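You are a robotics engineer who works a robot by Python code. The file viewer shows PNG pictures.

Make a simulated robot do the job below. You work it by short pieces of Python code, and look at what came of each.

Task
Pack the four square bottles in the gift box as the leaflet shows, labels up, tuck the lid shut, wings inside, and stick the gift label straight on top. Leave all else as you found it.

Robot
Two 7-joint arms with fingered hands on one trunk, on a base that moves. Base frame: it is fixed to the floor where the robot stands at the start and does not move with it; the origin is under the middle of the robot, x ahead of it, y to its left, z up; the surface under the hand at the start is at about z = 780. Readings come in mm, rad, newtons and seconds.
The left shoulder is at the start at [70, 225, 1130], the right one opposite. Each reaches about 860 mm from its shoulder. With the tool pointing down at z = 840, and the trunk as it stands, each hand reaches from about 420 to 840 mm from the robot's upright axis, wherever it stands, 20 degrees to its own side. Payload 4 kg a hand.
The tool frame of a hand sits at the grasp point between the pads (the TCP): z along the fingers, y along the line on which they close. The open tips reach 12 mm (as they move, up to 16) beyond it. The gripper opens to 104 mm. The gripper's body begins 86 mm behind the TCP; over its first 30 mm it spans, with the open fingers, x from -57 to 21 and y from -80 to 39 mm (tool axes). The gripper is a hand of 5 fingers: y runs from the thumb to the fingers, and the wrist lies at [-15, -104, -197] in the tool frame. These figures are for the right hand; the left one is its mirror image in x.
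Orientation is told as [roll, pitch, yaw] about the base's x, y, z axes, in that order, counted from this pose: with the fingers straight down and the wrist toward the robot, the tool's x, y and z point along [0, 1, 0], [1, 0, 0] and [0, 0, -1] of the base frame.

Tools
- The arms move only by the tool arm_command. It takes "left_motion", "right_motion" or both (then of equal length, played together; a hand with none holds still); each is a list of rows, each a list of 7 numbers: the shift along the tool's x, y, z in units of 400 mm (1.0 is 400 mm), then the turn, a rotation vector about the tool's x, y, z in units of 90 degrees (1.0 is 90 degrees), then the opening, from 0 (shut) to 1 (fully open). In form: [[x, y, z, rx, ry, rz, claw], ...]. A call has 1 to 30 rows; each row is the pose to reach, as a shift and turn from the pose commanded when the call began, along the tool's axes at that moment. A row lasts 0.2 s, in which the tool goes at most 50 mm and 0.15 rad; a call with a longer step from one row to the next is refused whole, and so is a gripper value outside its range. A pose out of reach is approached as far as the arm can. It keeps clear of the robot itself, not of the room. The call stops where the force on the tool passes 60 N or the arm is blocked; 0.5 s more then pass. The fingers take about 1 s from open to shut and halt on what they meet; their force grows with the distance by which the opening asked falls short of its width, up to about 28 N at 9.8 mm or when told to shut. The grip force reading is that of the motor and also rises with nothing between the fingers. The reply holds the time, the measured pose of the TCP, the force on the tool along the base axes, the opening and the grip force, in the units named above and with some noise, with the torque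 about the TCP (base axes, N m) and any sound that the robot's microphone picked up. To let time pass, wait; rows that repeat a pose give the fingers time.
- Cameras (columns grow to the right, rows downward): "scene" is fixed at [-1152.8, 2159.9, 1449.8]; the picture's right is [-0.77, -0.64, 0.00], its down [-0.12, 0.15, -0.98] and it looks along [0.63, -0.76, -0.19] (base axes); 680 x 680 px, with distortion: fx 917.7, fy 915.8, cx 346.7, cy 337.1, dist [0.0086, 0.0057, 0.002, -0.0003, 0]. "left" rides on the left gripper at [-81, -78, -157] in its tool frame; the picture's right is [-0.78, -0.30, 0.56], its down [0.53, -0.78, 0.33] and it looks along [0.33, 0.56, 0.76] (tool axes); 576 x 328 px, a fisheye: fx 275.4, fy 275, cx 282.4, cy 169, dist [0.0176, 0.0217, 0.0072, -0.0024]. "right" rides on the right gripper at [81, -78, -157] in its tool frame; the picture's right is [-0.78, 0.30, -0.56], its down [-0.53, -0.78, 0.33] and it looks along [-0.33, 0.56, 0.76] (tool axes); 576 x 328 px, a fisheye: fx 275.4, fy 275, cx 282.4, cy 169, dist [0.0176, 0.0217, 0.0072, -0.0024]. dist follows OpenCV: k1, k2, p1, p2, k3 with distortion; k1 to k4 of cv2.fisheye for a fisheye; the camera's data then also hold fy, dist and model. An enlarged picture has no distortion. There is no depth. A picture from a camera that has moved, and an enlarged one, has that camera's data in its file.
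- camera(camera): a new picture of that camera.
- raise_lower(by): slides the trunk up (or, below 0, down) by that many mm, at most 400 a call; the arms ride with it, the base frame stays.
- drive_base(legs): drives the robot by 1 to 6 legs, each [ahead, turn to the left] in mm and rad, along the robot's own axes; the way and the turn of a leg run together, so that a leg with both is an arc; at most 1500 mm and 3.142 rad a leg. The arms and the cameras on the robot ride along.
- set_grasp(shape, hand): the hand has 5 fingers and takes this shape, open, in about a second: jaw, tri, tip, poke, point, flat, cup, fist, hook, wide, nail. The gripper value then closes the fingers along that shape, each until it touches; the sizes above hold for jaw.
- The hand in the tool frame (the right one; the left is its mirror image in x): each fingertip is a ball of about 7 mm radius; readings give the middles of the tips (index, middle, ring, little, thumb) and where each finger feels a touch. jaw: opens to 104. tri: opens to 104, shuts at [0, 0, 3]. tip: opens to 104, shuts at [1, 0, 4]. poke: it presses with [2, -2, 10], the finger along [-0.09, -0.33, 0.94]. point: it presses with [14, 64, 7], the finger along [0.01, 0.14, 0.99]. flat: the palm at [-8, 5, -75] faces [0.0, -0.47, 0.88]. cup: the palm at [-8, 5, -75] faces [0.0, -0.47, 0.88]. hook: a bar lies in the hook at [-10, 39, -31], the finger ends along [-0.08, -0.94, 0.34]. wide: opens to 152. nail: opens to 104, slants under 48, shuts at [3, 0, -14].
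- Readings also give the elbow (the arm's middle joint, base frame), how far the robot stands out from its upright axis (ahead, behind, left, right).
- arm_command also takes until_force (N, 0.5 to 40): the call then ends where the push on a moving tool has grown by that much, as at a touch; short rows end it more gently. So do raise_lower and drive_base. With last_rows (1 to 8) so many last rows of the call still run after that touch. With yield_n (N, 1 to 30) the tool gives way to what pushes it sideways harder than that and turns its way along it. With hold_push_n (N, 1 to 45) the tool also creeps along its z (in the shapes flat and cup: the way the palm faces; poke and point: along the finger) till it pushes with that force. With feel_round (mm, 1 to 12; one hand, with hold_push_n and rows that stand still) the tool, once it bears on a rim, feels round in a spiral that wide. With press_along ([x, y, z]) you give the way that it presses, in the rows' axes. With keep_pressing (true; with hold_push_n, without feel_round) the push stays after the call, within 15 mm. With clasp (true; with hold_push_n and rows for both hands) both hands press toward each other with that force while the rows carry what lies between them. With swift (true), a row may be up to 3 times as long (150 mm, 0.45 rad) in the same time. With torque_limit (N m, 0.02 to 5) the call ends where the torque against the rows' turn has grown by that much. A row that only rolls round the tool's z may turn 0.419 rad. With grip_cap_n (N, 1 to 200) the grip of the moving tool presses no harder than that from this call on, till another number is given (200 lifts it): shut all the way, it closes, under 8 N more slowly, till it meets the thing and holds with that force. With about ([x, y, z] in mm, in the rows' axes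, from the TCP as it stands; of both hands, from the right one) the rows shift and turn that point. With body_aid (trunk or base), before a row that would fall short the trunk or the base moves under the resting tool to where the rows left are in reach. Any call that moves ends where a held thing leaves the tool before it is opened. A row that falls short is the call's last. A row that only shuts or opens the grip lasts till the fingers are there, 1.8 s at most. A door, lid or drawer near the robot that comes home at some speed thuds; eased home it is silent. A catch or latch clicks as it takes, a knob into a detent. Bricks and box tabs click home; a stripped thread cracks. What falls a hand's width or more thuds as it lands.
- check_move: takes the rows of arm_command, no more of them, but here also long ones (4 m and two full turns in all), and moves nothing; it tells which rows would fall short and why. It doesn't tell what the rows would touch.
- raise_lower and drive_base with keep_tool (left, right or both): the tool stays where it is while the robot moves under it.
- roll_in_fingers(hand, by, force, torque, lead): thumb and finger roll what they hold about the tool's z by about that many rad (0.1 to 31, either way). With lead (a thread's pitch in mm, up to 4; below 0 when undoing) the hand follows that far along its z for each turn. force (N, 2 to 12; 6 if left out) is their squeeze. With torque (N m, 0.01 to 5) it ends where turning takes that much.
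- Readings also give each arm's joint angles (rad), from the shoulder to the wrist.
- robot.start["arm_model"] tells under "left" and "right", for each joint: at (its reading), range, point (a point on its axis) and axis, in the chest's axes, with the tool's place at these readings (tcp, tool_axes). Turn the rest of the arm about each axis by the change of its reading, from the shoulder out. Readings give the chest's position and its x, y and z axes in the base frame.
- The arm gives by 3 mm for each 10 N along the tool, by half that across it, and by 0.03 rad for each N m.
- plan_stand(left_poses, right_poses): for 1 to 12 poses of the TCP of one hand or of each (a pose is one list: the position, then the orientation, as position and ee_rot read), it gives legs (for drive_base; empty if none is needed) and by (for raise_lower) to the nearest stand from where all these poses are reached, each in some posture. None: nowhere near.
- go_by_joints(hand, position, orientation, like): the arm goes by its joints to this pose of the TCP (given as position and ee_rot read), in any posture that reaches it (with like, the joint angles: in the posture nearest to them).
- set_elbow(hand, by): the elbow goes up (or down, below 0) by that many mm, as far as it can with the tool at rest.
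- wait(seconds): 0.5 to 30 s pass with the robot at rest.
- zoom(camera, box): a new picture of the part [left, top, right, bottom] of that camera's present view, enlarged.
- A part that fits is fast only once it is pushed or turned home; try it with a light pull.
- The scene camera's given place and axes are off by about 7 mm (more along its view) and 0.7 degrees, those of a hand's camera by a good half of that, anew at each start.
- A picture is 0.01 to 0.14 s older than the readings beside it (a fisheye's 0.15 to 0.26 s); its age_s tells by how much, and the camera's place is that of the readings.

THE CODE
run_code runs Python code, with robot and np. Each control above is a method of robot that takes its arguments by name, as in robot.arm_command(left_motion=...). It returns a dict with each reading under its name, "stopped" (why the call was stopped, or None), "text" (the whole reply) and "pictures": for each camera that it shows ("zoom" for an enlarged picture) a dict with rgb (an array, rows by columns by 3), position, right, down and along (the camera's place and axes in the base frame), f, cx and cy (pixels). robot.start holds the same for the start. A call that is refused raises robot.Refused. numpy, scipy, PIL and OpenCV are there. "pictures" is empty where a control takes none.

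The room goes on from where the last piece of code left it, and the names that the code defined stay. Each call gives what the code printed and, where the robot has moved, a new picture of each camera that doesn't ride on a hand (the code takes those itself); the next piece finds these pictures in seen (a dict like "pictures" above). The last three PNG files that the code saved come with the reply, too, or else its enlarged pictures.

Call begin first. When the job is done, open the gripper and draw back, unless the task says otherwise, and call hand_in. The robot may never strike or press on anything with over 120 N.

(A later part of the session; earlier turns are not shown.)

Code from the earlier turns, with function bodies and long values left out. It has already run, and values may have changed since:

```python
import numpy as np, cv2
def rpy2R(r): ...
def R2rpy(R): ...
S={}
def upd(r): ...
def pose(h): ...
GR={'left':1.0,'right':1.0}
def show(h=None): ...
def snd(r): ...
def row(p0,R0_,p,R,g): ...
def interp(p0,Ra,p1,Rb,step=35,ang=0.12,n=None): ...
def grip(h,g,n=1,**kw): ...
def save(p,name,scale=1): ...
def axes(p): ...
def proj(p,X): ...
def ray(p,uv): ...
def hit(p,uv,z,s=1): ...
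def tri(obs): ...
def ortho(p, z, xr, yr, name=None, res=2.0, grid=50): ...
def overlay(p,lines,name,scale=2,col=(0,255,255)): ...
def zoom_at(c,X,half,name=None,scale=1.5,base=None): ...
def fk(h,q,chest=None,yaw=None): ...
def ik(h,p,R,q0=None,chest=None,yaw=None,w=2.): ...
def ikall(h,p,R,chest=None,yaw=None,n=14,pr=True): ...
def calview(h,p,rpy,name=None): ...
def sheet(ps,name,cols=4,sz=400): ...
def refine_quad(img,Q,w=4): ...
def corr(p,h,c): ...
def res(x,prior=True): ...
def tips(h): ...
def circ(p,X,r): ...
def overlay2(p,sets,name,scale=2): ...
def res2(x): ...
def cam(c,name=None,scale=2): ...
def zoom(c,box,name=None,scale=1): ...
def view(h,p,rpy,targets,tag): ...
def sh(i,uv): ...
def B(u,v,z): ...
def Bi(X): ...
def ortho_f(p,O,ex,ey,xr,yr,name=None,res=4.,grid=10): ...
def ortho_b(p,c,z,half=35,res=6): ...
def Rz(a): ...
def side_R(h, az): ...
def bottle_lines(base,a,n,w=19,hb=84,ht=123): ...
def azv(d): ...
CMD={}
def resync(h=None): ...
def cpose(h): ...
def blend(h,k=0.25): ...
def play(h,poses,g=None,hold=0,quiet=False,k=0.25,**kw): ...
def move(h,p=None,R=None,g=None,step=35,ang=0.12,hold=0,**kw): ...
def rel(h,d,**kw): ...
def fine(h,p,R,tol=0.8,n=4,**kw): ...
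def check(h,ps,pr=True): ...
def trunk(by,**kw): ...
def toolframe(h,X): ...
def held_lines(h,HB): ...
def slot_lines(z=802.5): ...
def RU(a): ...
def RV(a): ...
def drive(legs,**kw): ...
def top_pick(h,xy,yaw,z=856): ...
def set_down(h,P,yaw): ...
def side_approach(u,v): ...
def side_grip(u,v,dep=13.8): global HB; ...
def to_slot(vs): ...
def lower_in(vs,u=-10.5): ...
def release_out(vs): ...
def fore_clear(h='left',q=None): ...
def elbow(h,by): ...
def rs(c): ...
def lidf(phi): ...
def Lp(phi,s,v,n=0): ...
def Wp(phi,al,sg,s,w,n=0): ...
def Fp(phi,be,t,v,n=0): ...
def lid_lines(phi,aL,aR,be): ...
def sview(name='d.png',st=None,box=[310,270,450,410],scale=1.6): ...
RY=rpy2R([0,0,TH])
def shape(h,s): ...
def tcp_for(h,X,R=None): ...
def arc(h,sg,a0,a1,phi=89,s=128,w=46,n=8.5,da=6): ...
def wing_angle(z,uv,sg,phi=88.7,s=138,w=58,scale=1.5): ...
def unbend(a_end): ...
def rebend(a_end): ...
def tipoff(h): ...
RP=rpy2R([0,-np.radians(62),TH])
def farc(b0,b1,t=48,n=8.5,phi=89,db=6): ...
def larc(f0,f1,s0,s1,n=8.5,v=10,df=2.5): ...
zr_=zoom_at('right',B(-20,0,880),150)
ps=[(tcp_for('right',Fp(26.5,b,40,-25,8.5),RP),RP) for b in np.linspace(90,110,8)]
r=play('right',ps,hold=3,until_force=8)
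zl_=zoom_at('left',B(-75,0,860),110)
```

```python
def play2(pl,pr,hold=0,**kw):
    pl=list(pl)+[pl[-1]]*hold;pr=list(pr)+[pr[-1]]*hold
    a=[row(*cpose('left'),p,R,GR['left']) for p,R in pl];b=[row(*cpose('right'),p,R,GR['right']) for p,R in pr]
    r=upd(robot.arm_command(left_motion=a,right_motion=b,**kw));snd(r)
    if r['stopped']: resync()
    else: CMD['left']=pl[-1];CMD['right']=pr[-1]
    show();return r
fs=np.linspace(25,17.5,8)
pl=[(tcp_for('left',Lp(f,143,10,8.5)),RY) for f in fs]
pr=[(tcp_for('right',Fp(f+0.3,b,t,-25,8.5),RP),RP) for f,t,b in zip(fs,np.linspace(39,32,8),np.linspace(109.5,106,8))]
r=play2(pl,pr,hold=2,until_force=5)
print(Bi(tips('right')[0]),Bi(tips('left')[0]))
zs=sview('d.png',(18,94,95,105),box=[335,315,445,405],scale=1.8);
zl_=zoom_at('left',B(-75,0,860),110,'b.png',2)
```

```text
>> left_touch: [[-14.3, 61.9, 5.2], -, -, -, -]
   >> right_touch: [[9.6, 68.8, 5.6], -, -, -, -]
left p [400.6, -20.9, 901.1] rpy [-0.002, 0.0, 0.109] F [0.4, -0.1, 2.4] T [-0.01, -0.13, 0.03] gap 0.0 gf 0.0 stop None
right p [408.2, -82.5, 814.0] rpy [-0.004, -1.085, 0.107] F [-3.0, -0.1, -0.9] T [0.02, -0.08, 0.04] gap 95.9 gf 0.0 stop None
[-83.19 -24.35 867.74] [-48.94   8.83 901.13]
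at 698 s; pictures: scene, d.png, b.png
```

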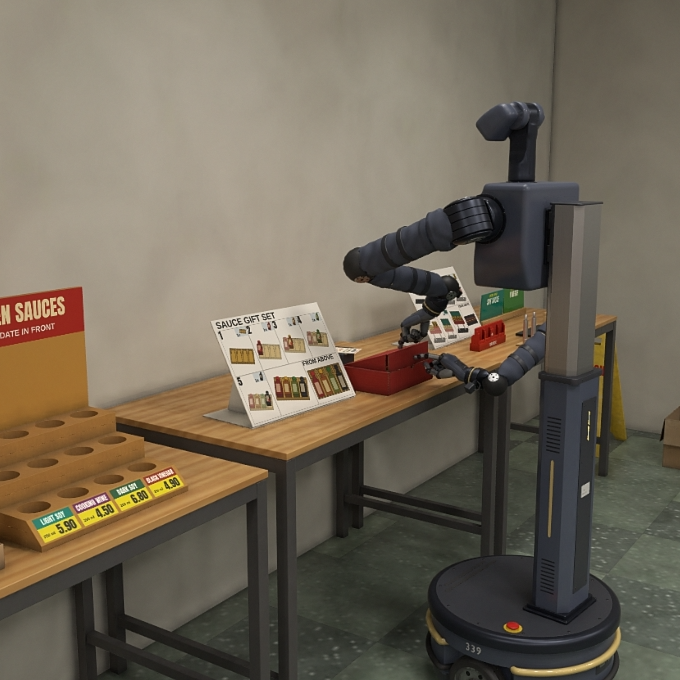

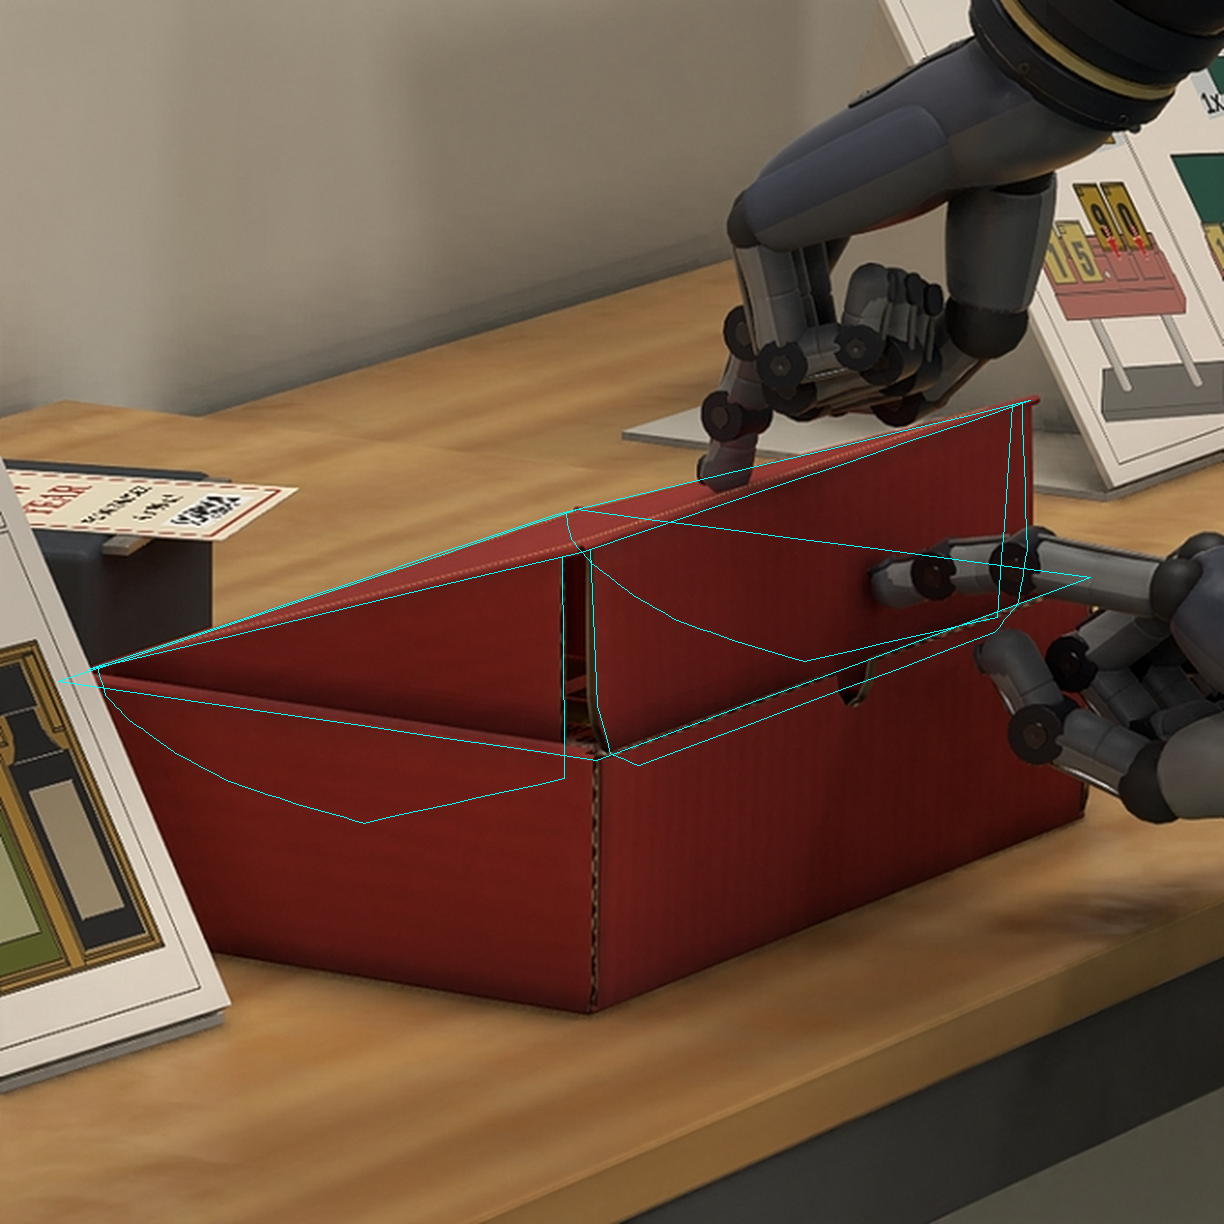

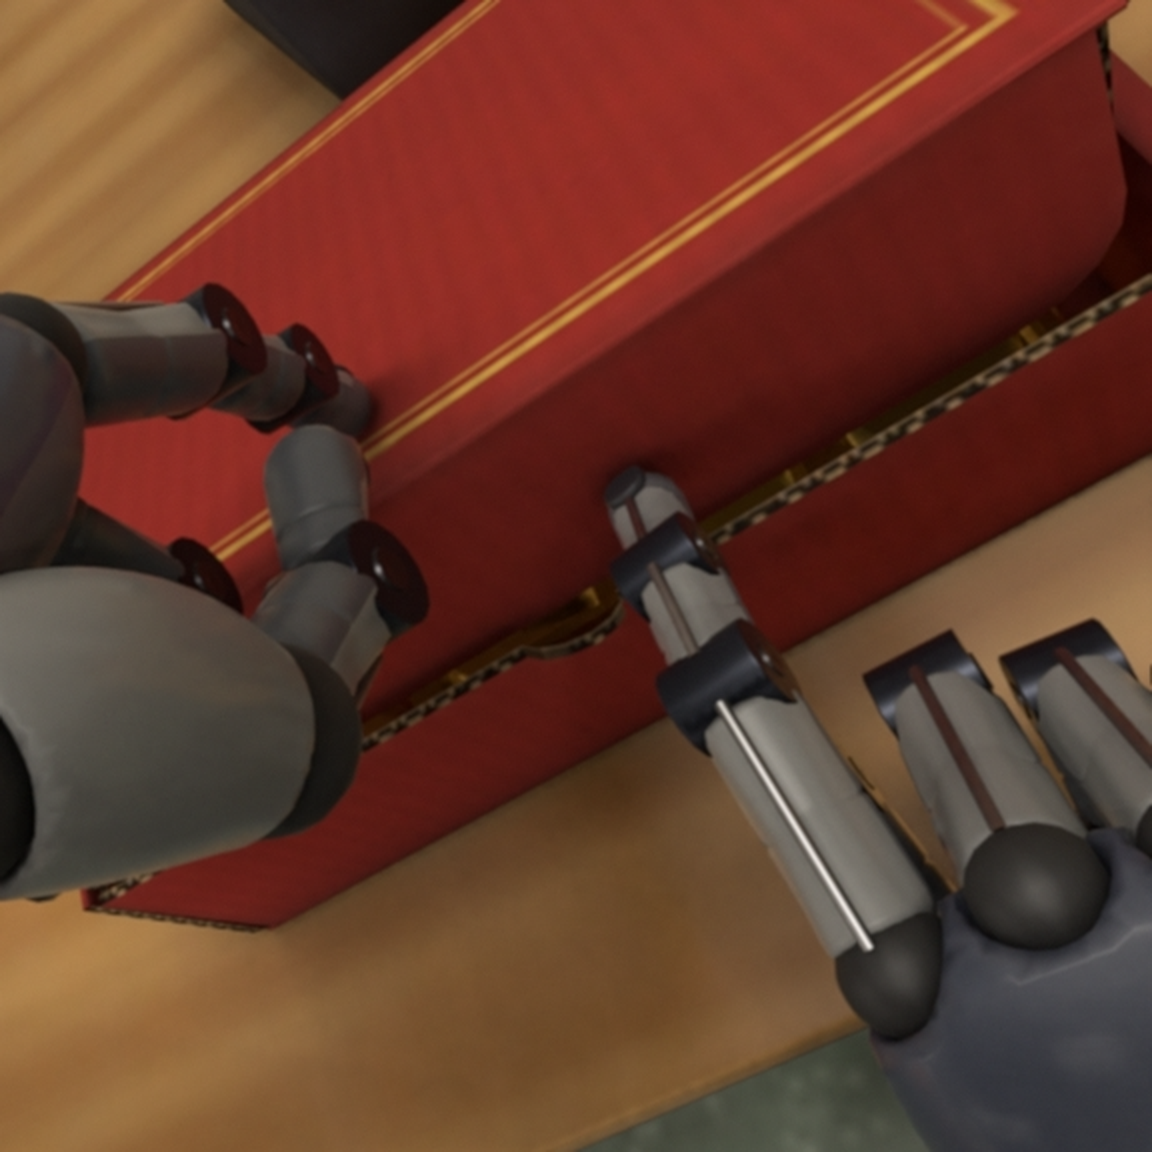

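```python
move('right',tcp_for('right',B(-100,-25,872),RP),RP,step=4,quiet=True)
move('right',tcp_for('right',B(-150,-60,900),RP),RP,step=12,quiet=True)
r=play('left',larc(16.5,8,143,143,df=1.2),hold=3,until_force=7);print(Bi(tips('left')[0]))
zs=sview('c.png',(8,94,95,92),box=[335,315,445,405],scale=1.5);
if not r['stopped']:
    r=play('left',larc(7,-1.5,143,143,df=0.7),hold=3,until_force=9);print(Bi(tips('left')[0]));print(r['text'][-300:])
zs=sview('d.png',None,box=[335,325,445,405],scale=1.8);
zl_=zoom_at('left',B(-45,0,850),140,'b.png',2)
```

```text
>> left_touch: [[-14.2, 62.6, 5.7], -, -, -, -]
left p [392.8, -21.4, 878.9] rpy [-0.002, 0.002, 0.107] F [0.2, 0.2, 2.1] T [-0.02, -0.09, 0.0] gap 0.0 gf 0.2 stop None
[-57.18   9.54 878.3 ]
   >> left_touch: [[-14.2, 63.2, 5.3], -, -, -, -]
left p [390.8, -21.1, 853.1] rpy [-0.002, 0.002, 0.107] F [-0.1, 0.6, 0.9] T [0.01, -0.07, -0.01] gap 95.7 gf 0.1 stop None
[-59.04  10.45 853.4 ]
0.7]
left joints allow a turn about the tool's z of: [3.84, -1.222]
trunk travel left (down, up): [-807.0, 133.0]
robot x, y, heading: [10.6, 0.1, -0.001]
stands out: [457.0, 270.0, 331.0, 474.0]
chest position: [6.2, -0.4, 1312.7]
chest axes: [[1.0, -0.005, 0.0], [0.005, 1.0, 0.0], [0.0, 0.0, 1.0]]
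at 708 s; pictures: scene, c.png, d.png, b.png
```

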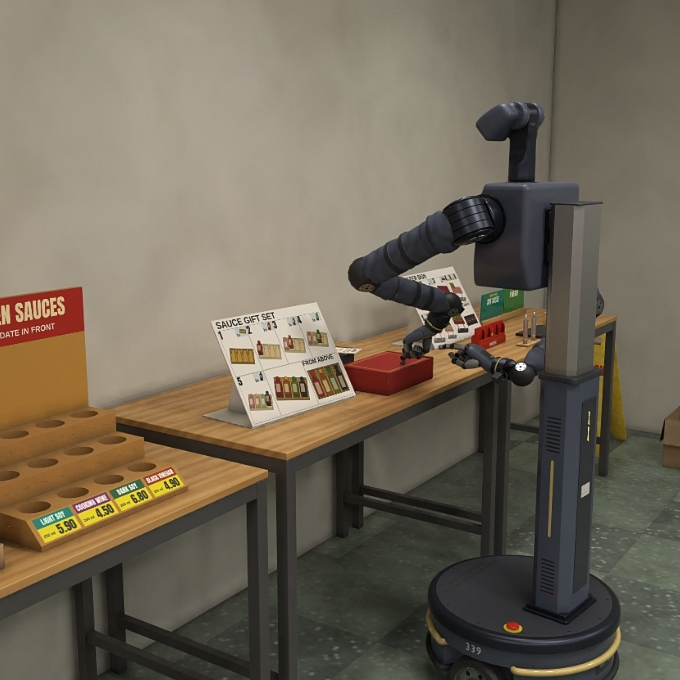

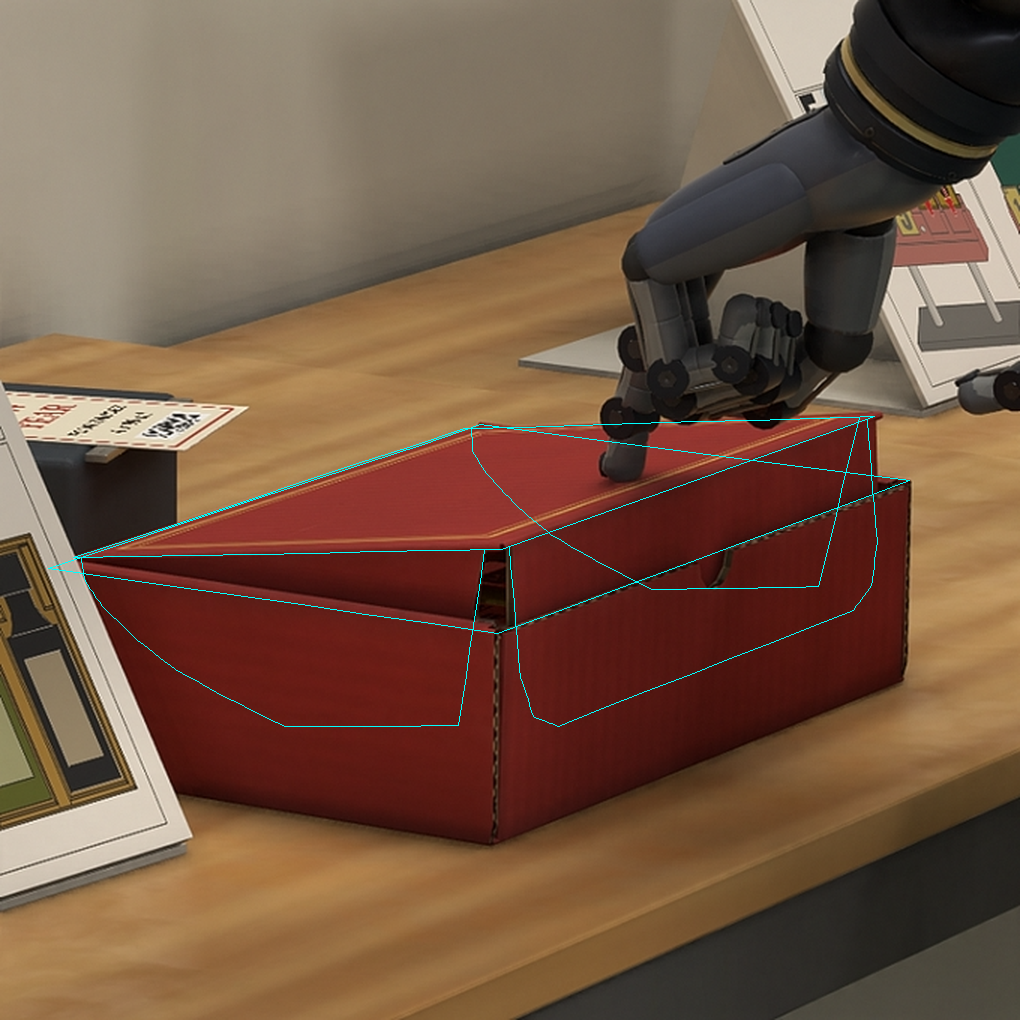

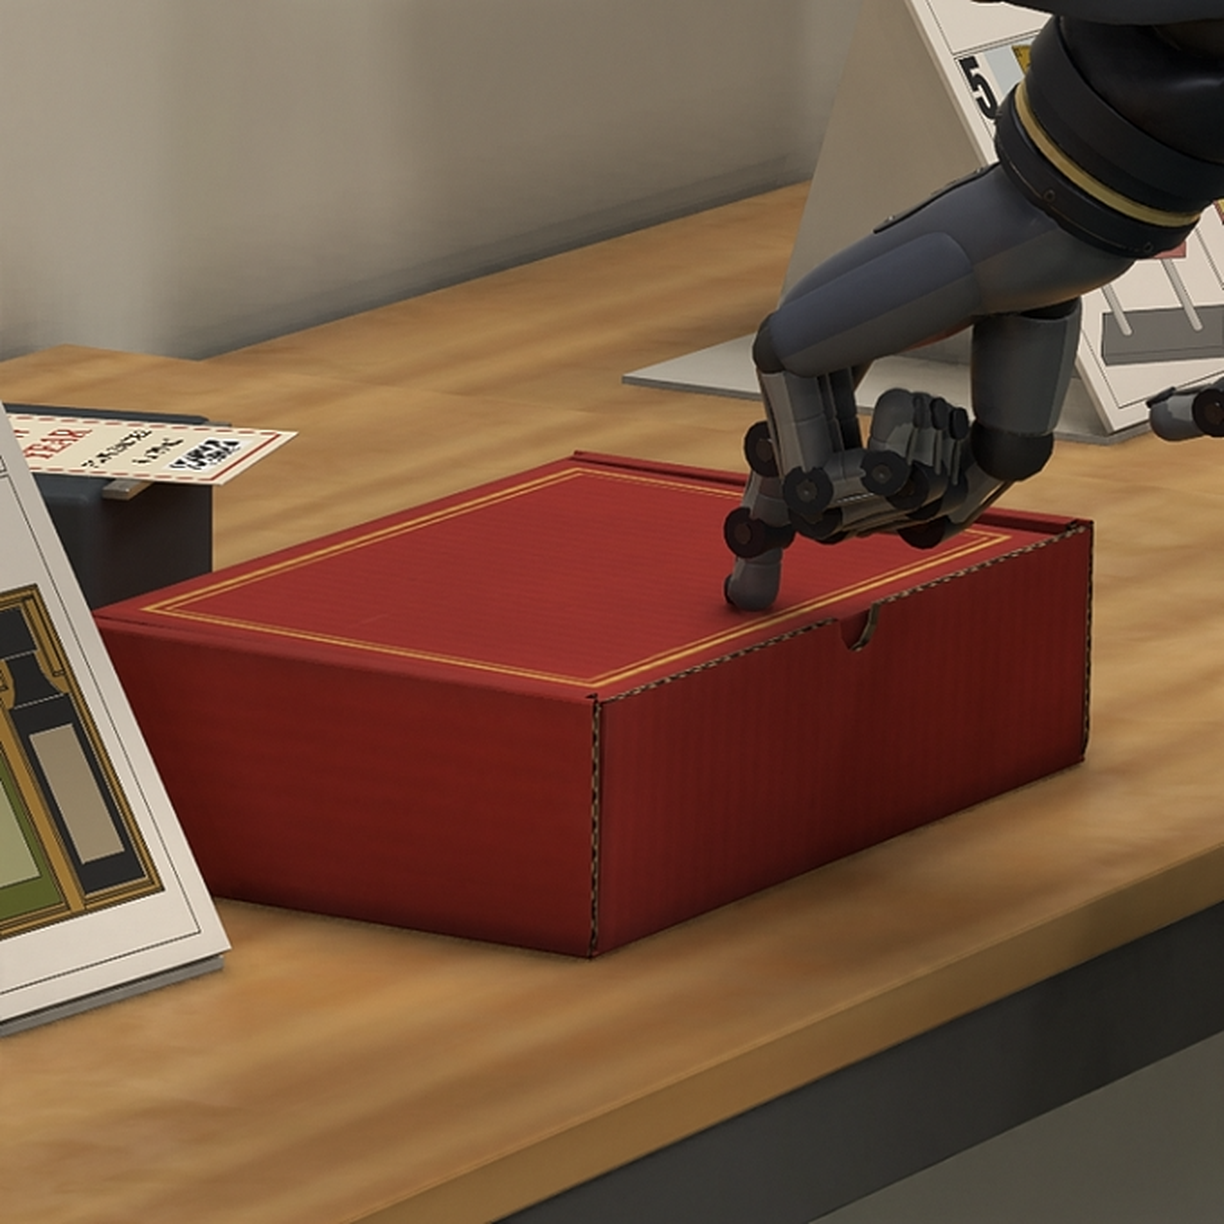

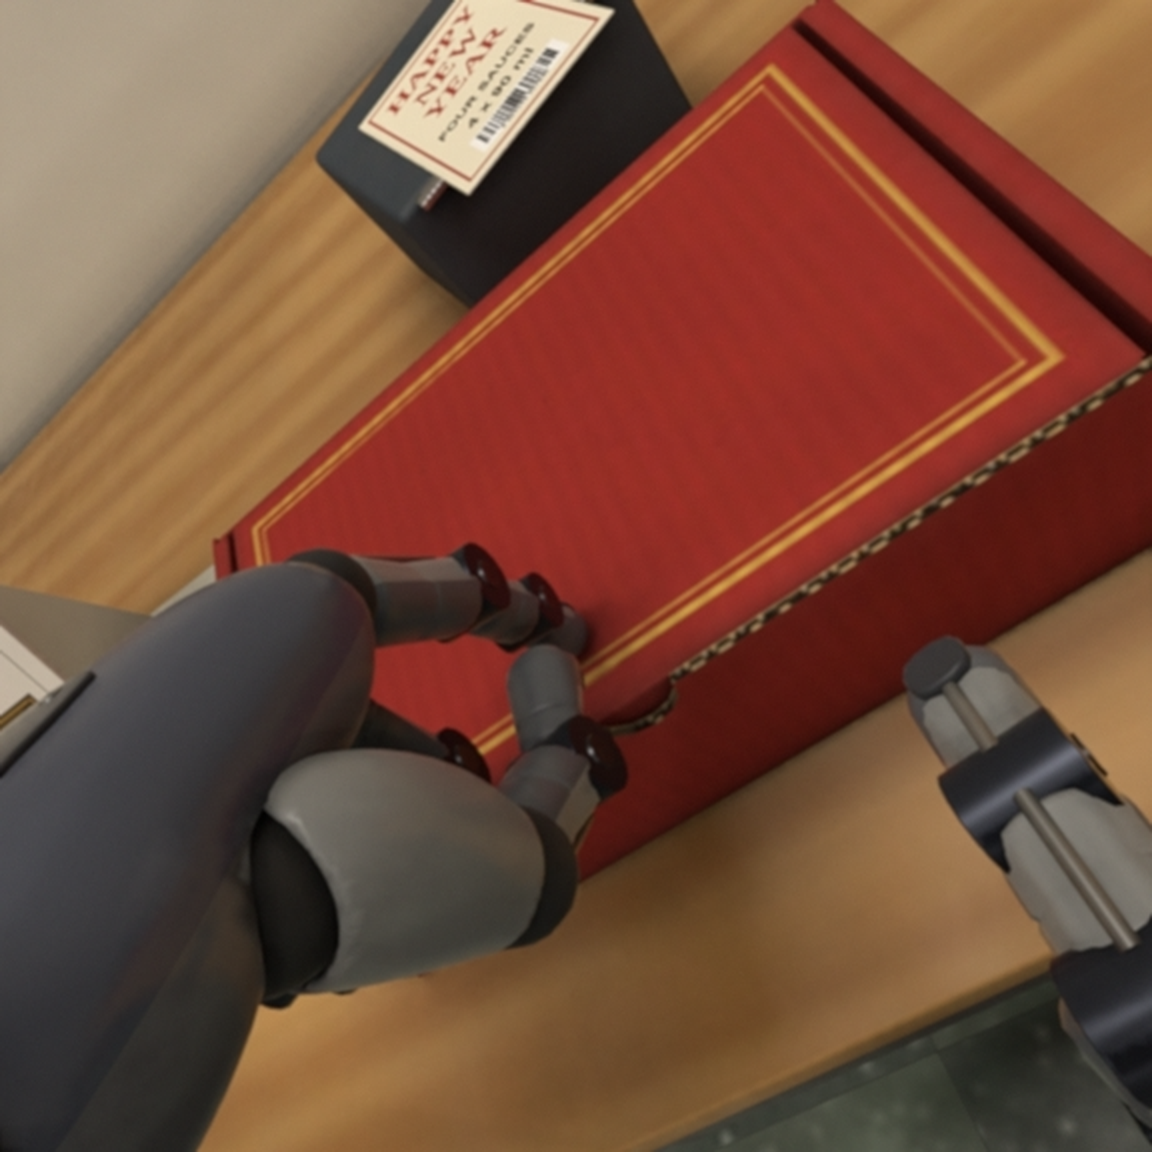

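```python
import inspect
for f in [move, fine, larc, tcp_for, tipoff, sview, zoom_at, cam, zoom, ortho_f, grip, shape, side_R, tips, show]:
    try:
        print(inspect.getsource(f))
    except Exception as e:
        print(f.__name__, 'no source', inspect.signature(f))
show()
```

```text
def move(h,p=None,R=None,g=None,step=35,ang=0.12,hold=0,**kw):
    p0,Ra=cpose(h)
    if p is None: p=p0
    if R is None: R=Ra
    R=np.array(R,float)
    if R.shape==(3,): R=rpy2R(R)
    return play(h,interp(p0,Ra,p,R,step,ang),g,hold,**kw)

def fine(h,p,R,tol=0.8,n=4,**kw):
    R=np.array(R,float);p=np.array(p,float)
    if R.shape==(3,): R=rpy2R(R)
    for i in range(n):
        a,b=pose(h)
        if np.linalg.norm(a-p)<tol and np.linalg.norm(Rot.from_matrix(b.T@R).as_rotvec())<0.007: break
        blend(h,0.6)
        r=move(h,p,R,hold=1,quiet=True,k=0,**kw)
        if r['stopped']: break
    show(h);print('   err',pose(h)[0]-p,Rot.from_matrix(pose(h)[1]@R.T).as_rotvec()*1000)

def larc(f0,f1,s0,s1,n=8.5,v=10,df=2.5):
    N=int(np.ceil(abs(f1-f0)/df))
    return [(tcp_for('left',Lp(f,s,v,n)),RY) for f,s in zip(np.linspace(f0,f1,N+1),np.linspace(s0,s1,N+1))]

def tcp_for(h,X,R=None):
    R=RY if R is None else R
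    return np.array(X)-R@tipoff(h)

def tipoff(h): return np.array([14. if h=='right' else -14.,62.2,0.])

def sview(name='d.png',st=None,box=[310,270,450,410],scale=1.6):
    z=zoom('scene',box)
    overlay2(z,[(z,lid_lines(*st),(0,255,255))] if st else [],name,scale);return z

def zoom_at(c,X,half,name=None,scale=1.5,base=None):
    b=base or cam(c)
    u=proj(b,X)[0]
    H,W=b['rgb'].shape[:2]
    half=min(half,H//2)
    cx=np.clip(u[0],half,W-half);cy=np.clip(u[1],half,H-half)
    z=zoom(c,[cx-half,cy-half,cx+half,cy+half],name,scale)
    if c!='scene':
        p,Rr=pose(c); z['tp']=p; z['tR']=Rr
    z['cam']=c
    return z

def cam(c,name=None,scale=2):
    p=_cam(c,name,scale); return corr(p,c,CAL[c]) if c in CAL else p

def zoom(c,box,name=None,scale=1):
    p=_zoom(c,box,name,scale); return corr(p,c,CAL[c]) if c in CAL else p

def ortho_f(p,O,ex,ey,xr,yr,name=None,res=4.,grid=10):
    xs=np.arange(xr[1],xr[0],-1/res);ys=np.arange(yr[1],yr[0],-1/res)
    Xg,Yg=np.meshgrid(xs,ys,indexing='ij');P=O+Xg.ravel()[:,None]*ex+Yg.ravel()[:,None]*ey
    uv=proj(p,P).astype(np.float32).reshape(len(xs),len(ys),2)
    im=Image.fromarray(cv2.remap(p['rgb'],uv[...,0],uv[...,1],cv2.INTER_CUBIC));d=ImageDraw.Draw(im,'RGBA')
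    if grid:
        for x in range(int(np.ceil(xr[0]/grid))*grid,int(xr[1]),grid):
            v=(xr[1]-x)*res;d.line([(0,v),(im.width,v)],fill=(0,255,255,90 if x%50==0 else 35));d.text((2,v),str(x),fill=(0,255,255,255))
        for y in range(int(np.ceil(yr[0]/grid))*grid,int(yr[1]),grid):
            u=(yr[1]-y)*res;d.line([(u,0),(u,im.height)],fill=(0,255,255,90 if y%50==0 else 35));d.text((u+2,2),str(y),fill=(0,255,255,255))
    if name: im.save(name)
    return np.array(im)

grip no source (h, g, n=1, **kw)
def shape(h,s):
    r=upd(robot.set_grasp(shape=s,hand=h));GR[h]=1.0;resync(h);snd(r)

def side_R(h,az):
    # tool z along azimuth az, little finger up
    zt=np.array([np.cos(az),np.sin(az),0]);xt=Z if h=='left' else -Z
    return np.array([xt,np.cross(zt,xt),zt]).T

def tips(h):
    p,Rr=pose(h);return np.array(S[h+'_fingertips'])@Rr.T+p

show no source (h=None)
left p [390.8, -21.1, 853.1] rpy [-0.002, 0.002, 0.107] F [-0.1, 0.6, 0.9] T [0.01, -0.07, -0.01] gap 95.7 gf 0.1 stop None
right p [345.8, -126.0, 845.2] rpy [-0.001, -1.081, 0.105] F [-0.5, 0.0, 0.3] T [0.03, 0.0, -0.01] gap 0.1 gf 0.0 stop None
at 708 s; pictures: none, as the robot has not moved
```

```python
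z=zoom('scene',[300,270,460,400],'a.png',1.5)
cam('left','b.png');cam('right','c.png')
print(tips('left'),Bi(tips('left')[0]))
```

```text
[[455.01 -28.08 853.4 ]
 [382.96 -11.67 910.49]
 [379.95   2.4  916.37]
 [377.32  14.8  919.35]
 [422.62 -36.84 879.88]] [-59.04  10.45 853.4 ]
at 708 s; pictures: a.png, b.png, c.png
```

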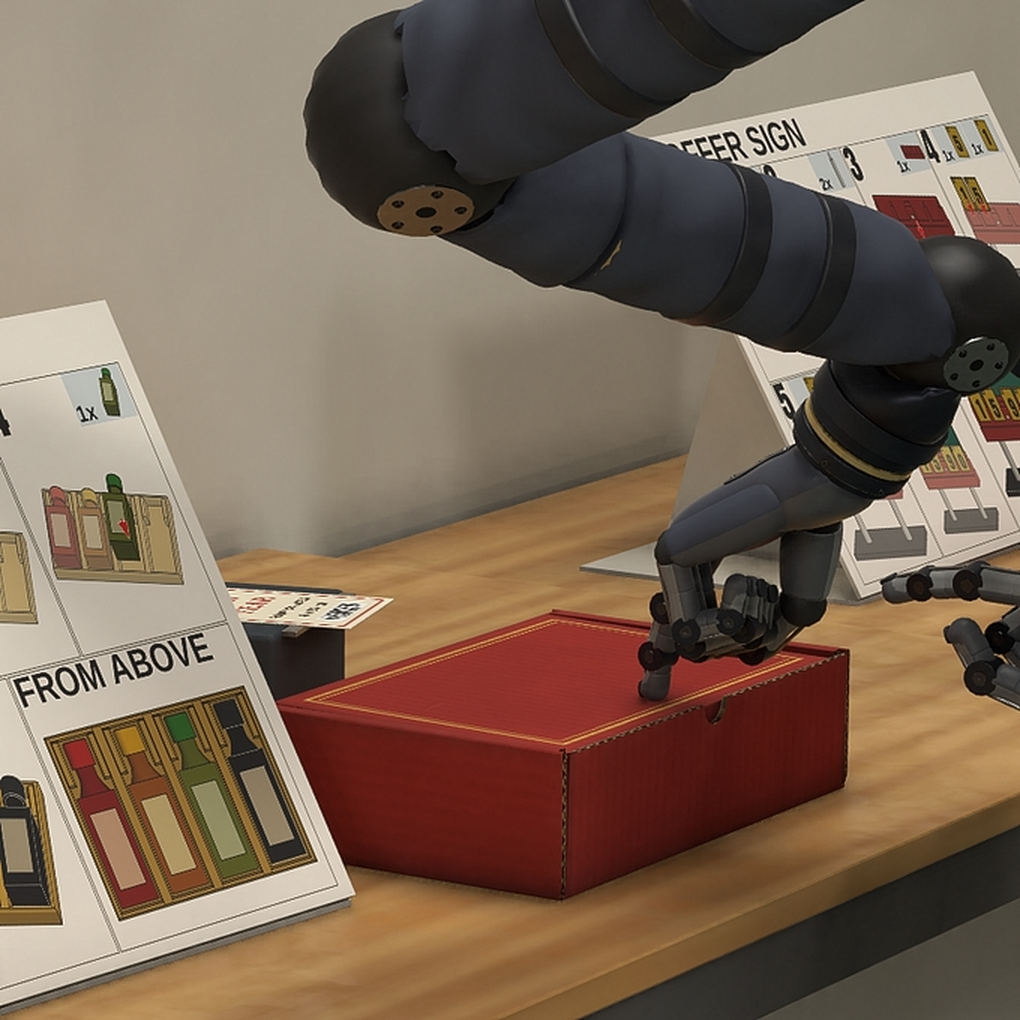

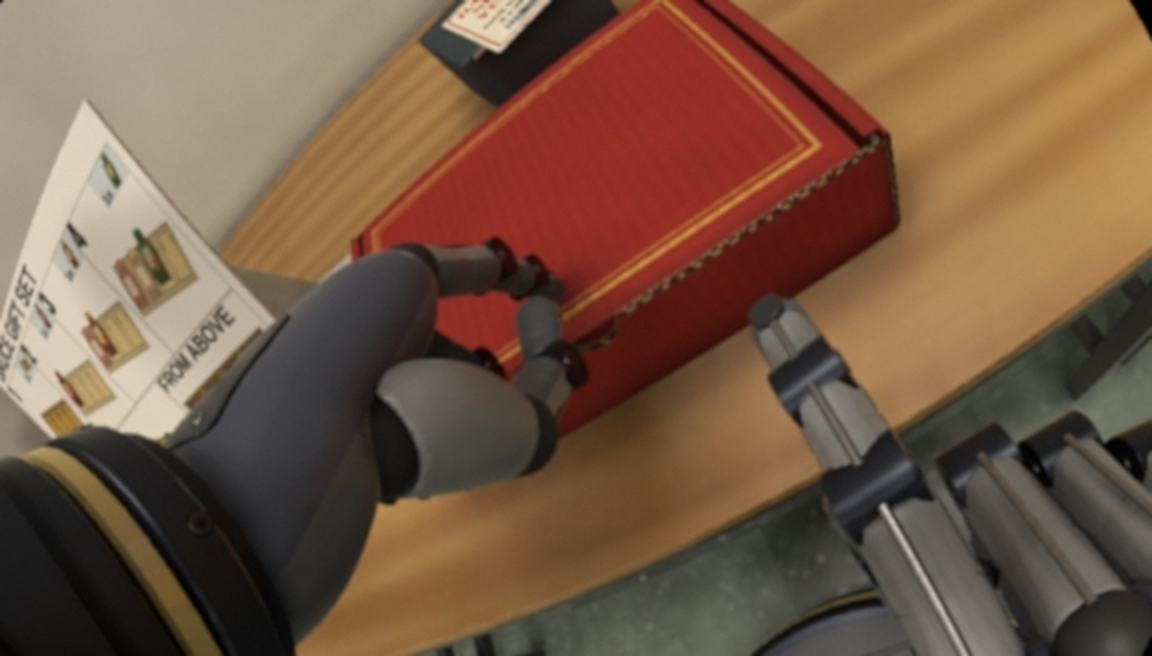

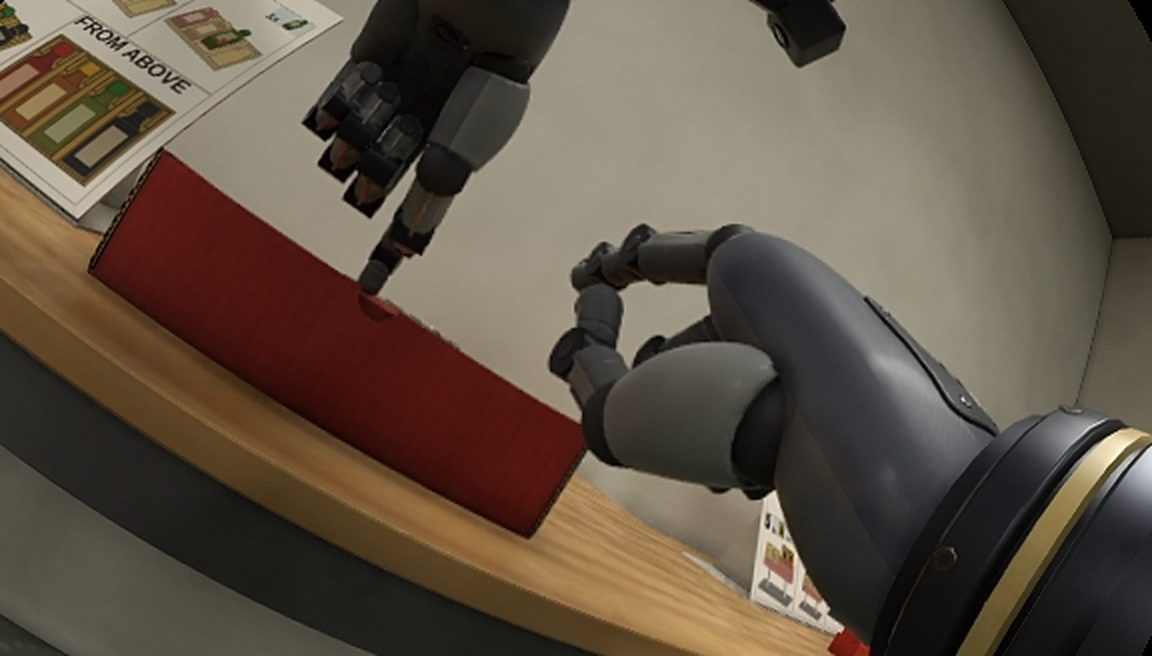

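```python
p0,R0=cpose('left')
play('left',[(p0+np.array([0,0,d]),R0) for d in (2,4,6,9,12,15)],hold=3)
upd(robot.wait(seconds=2))
z=zoom('scene',[335,340,445,420],'a.png',1.5)
cam('left','b.png')
print(Bi(tips('left')[0]))
```

```text
left p [391.1, -21.6, 868.6] rpy [-0.002, 0.004, 0.107] F [-0.7, -0.3, -0.4] T [-0.05, 0.01, 0.0] gap 95.7 gf 0.0 stop None
[-58.87  16.65 868.64]
at 712 s; pictures: scene, a.png, b.png
```

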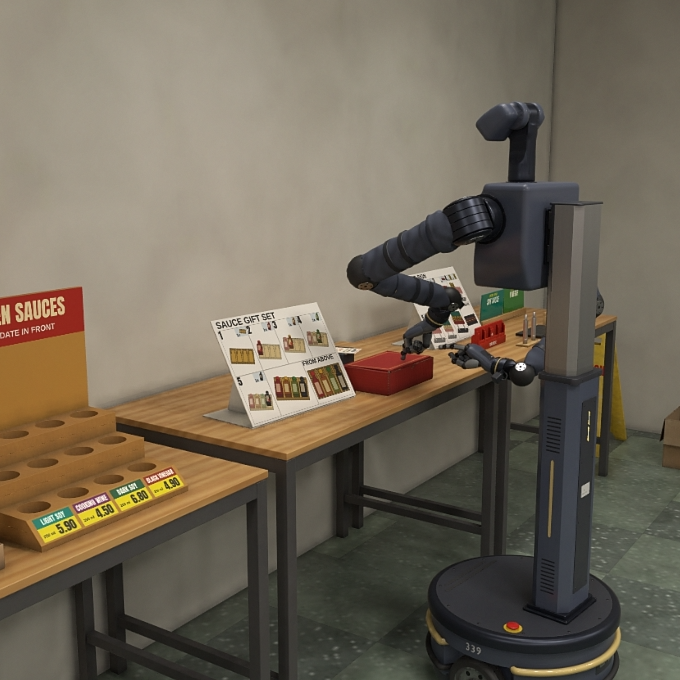

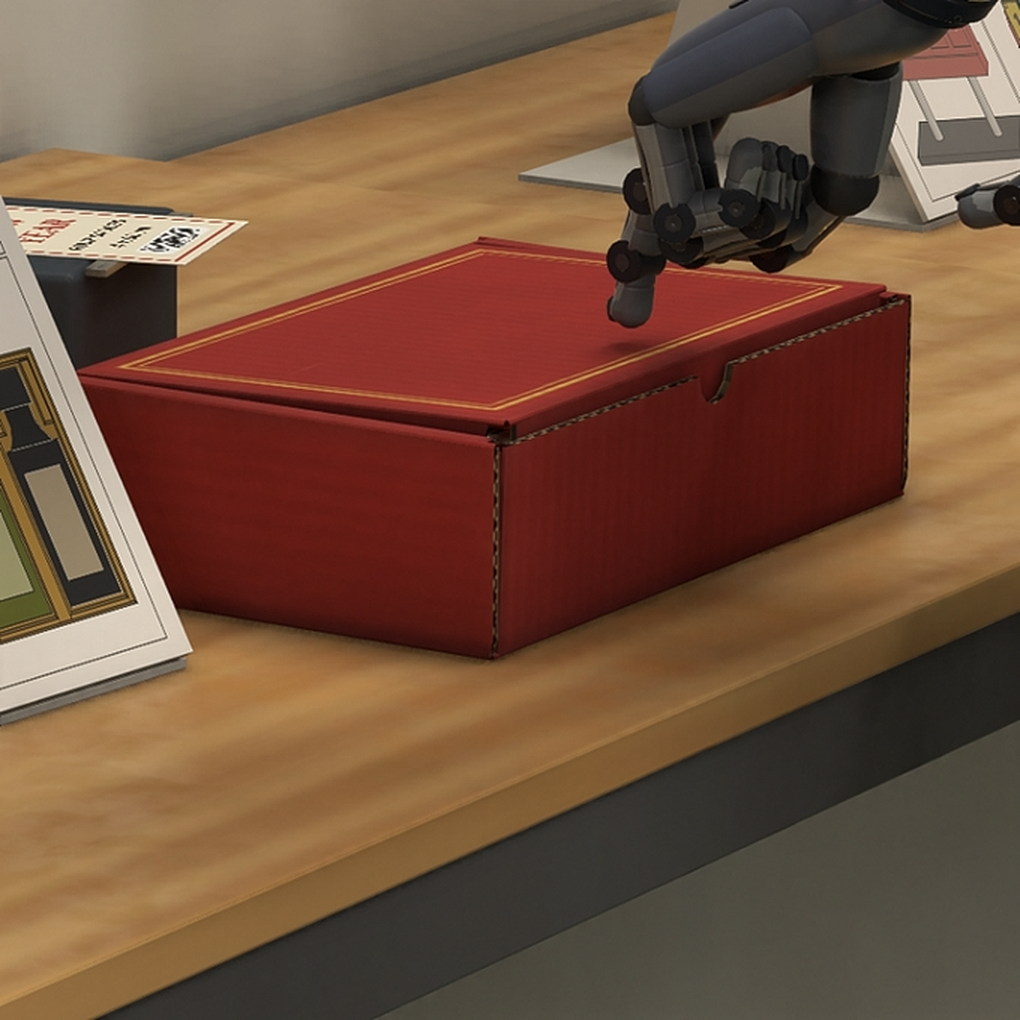

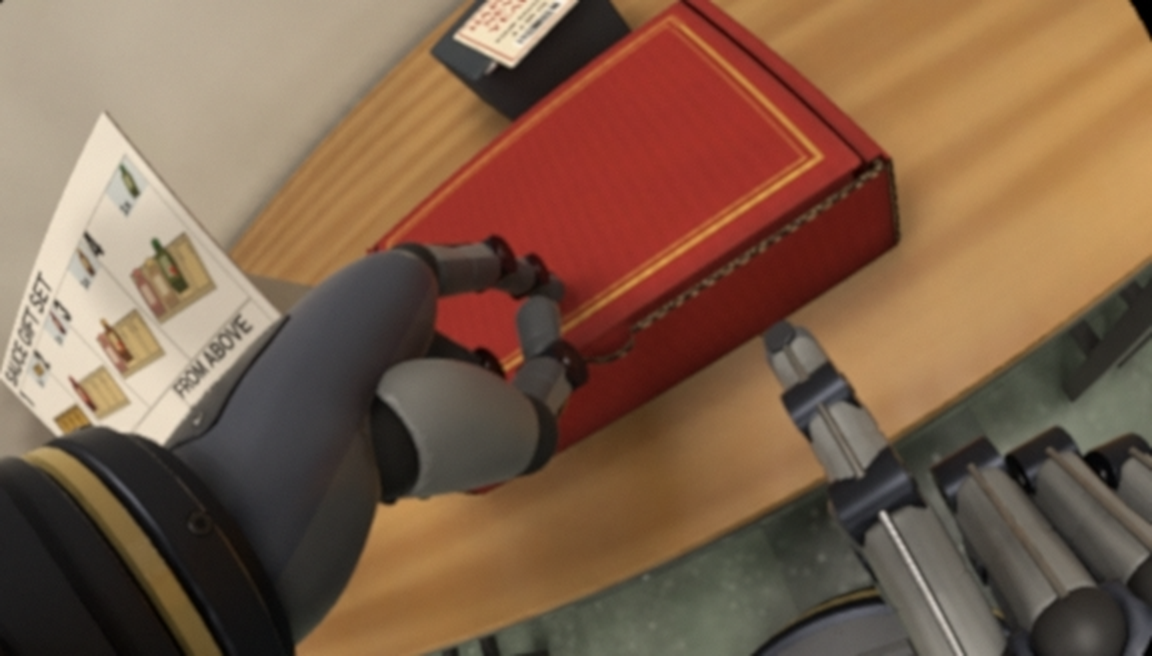

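```python
move('left',tcp_for('left',B(-66,0,869)),RY,hold=1)
def press(h,X0,z1,R,F,dz=1.5):
    zs=np.arange(X0[2],z1-0.01,-dz)
    r=play(h,[(tcp_for(h,np.array([X0[0],X0[1],z]),R),R) for z in zs],until_force=F,k=0)
    print(r['text'][:600]);return r
r=press('left',B(-66,0,868),846,RY,7)
print(Bi(tips('left')[0]))
z=zoom('scene',[335,340,445,420],'a.png',1.5)
cam('left','b.png')
```

```text
left p [386.7, -31.5, 869.0] rpy [0.005, -0.003, 0.001] F [-0.1, -0.2, 0.4] T [0.0, 0.0, 0.01] gap 95.7 gf 0.1 stop None
   >> left_touch: [[-13.8, 64.7, 5.1], -, -, -, -]
   >> stopped in row 15 (left hand): the force on the tool changed by as much as was asked; the commanded pose now lies on the row's line, as far along as the tool got
left p [384.9, -32.0, 851.5] rpy [-0.002, -0.011, 0.002] F [0.0, 0.4, 1.5] T [-0.06, -0.1, -0.06] gap 95.7 gf 0.1 stop stopped in row 15 (left hand): the force on the tool changed by as much as was asked; the commanded pose now lies on the row's line, as far along as the tool got
time: 716.1
left_position: [384.9, -32.0, 851.5]
left_ee_rot: [-0.002, -0.011, 0.002]
left_wrist_force: [0.0, 0.4, 1.5]
left_wrist_torque: [-0.06, -0.1, -0.06]
left_finger_gap: 95.7
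left_gripper_force: 0.1
left_shape: point
left_fingertips: [[-14.0, 63.7, -0.7], [10.1, -6.9, -57.4], [24.4, -8.4, -63.3], [37.0, -9.7, -66.3], [-19.1, 29.9, -26.8]]
left_touch: [[-13.8, 64.7, 5.1], -, -, -, -]
left_joint angles: [1.075, 0.183, -2.011, 1.88, 0.302, -1.536, 2.018]
left_elbow: [365.2, 266.7, 1150.1]
right_position: [345.6, -125.9, 845.3]
right_ee_rot: [-0.002, -1.082, 0.107]
right_wrist_force: [0.7, 
[-65.45   0.19 852.9 ]
at 716 s; pictures: scene, a.png, b.png
```

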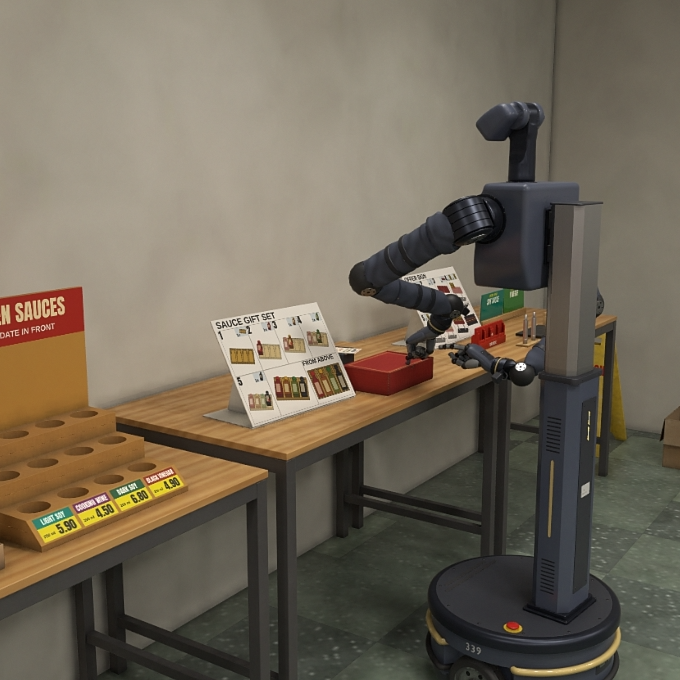

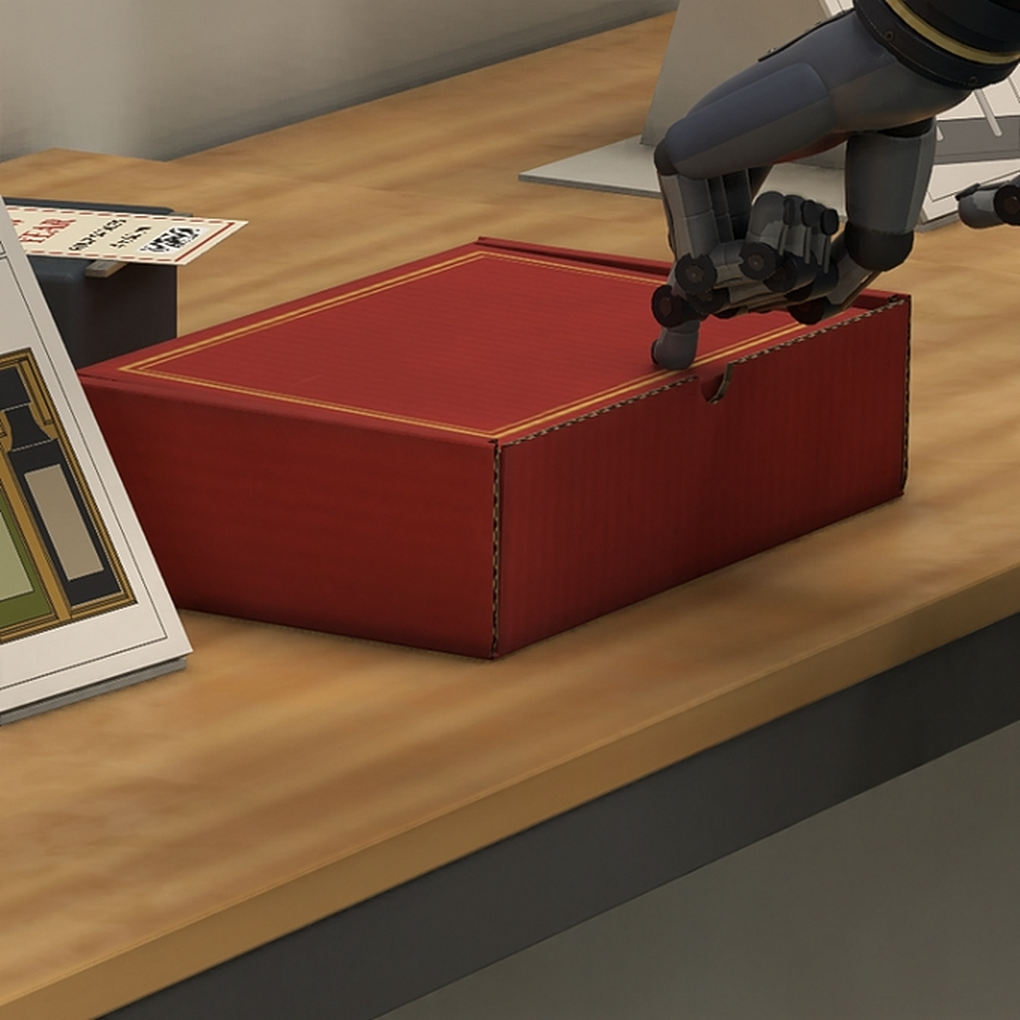

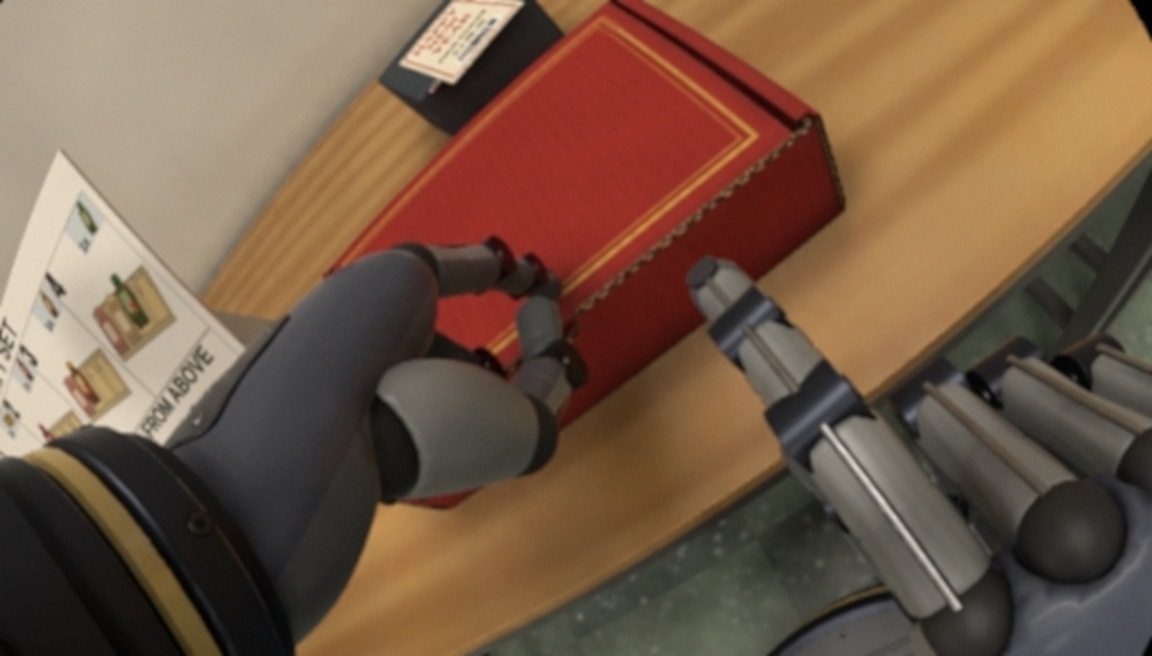

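```python
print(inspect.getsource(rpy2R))
print(R0)
R0=np.array([[0,1,0],[1,0,0],[0,0,-1.]]).T
resync('left');resync('right')
print(pose('left'),RY)
print(Bi(tips('left')[0]))
print(r['text'])
```

```text
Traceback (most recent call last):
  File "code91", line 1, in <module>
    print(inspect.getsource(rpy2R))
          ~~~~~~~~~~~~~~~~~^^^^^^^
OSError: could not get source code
at 716 s; pictures: none, as the robot has not moved
```

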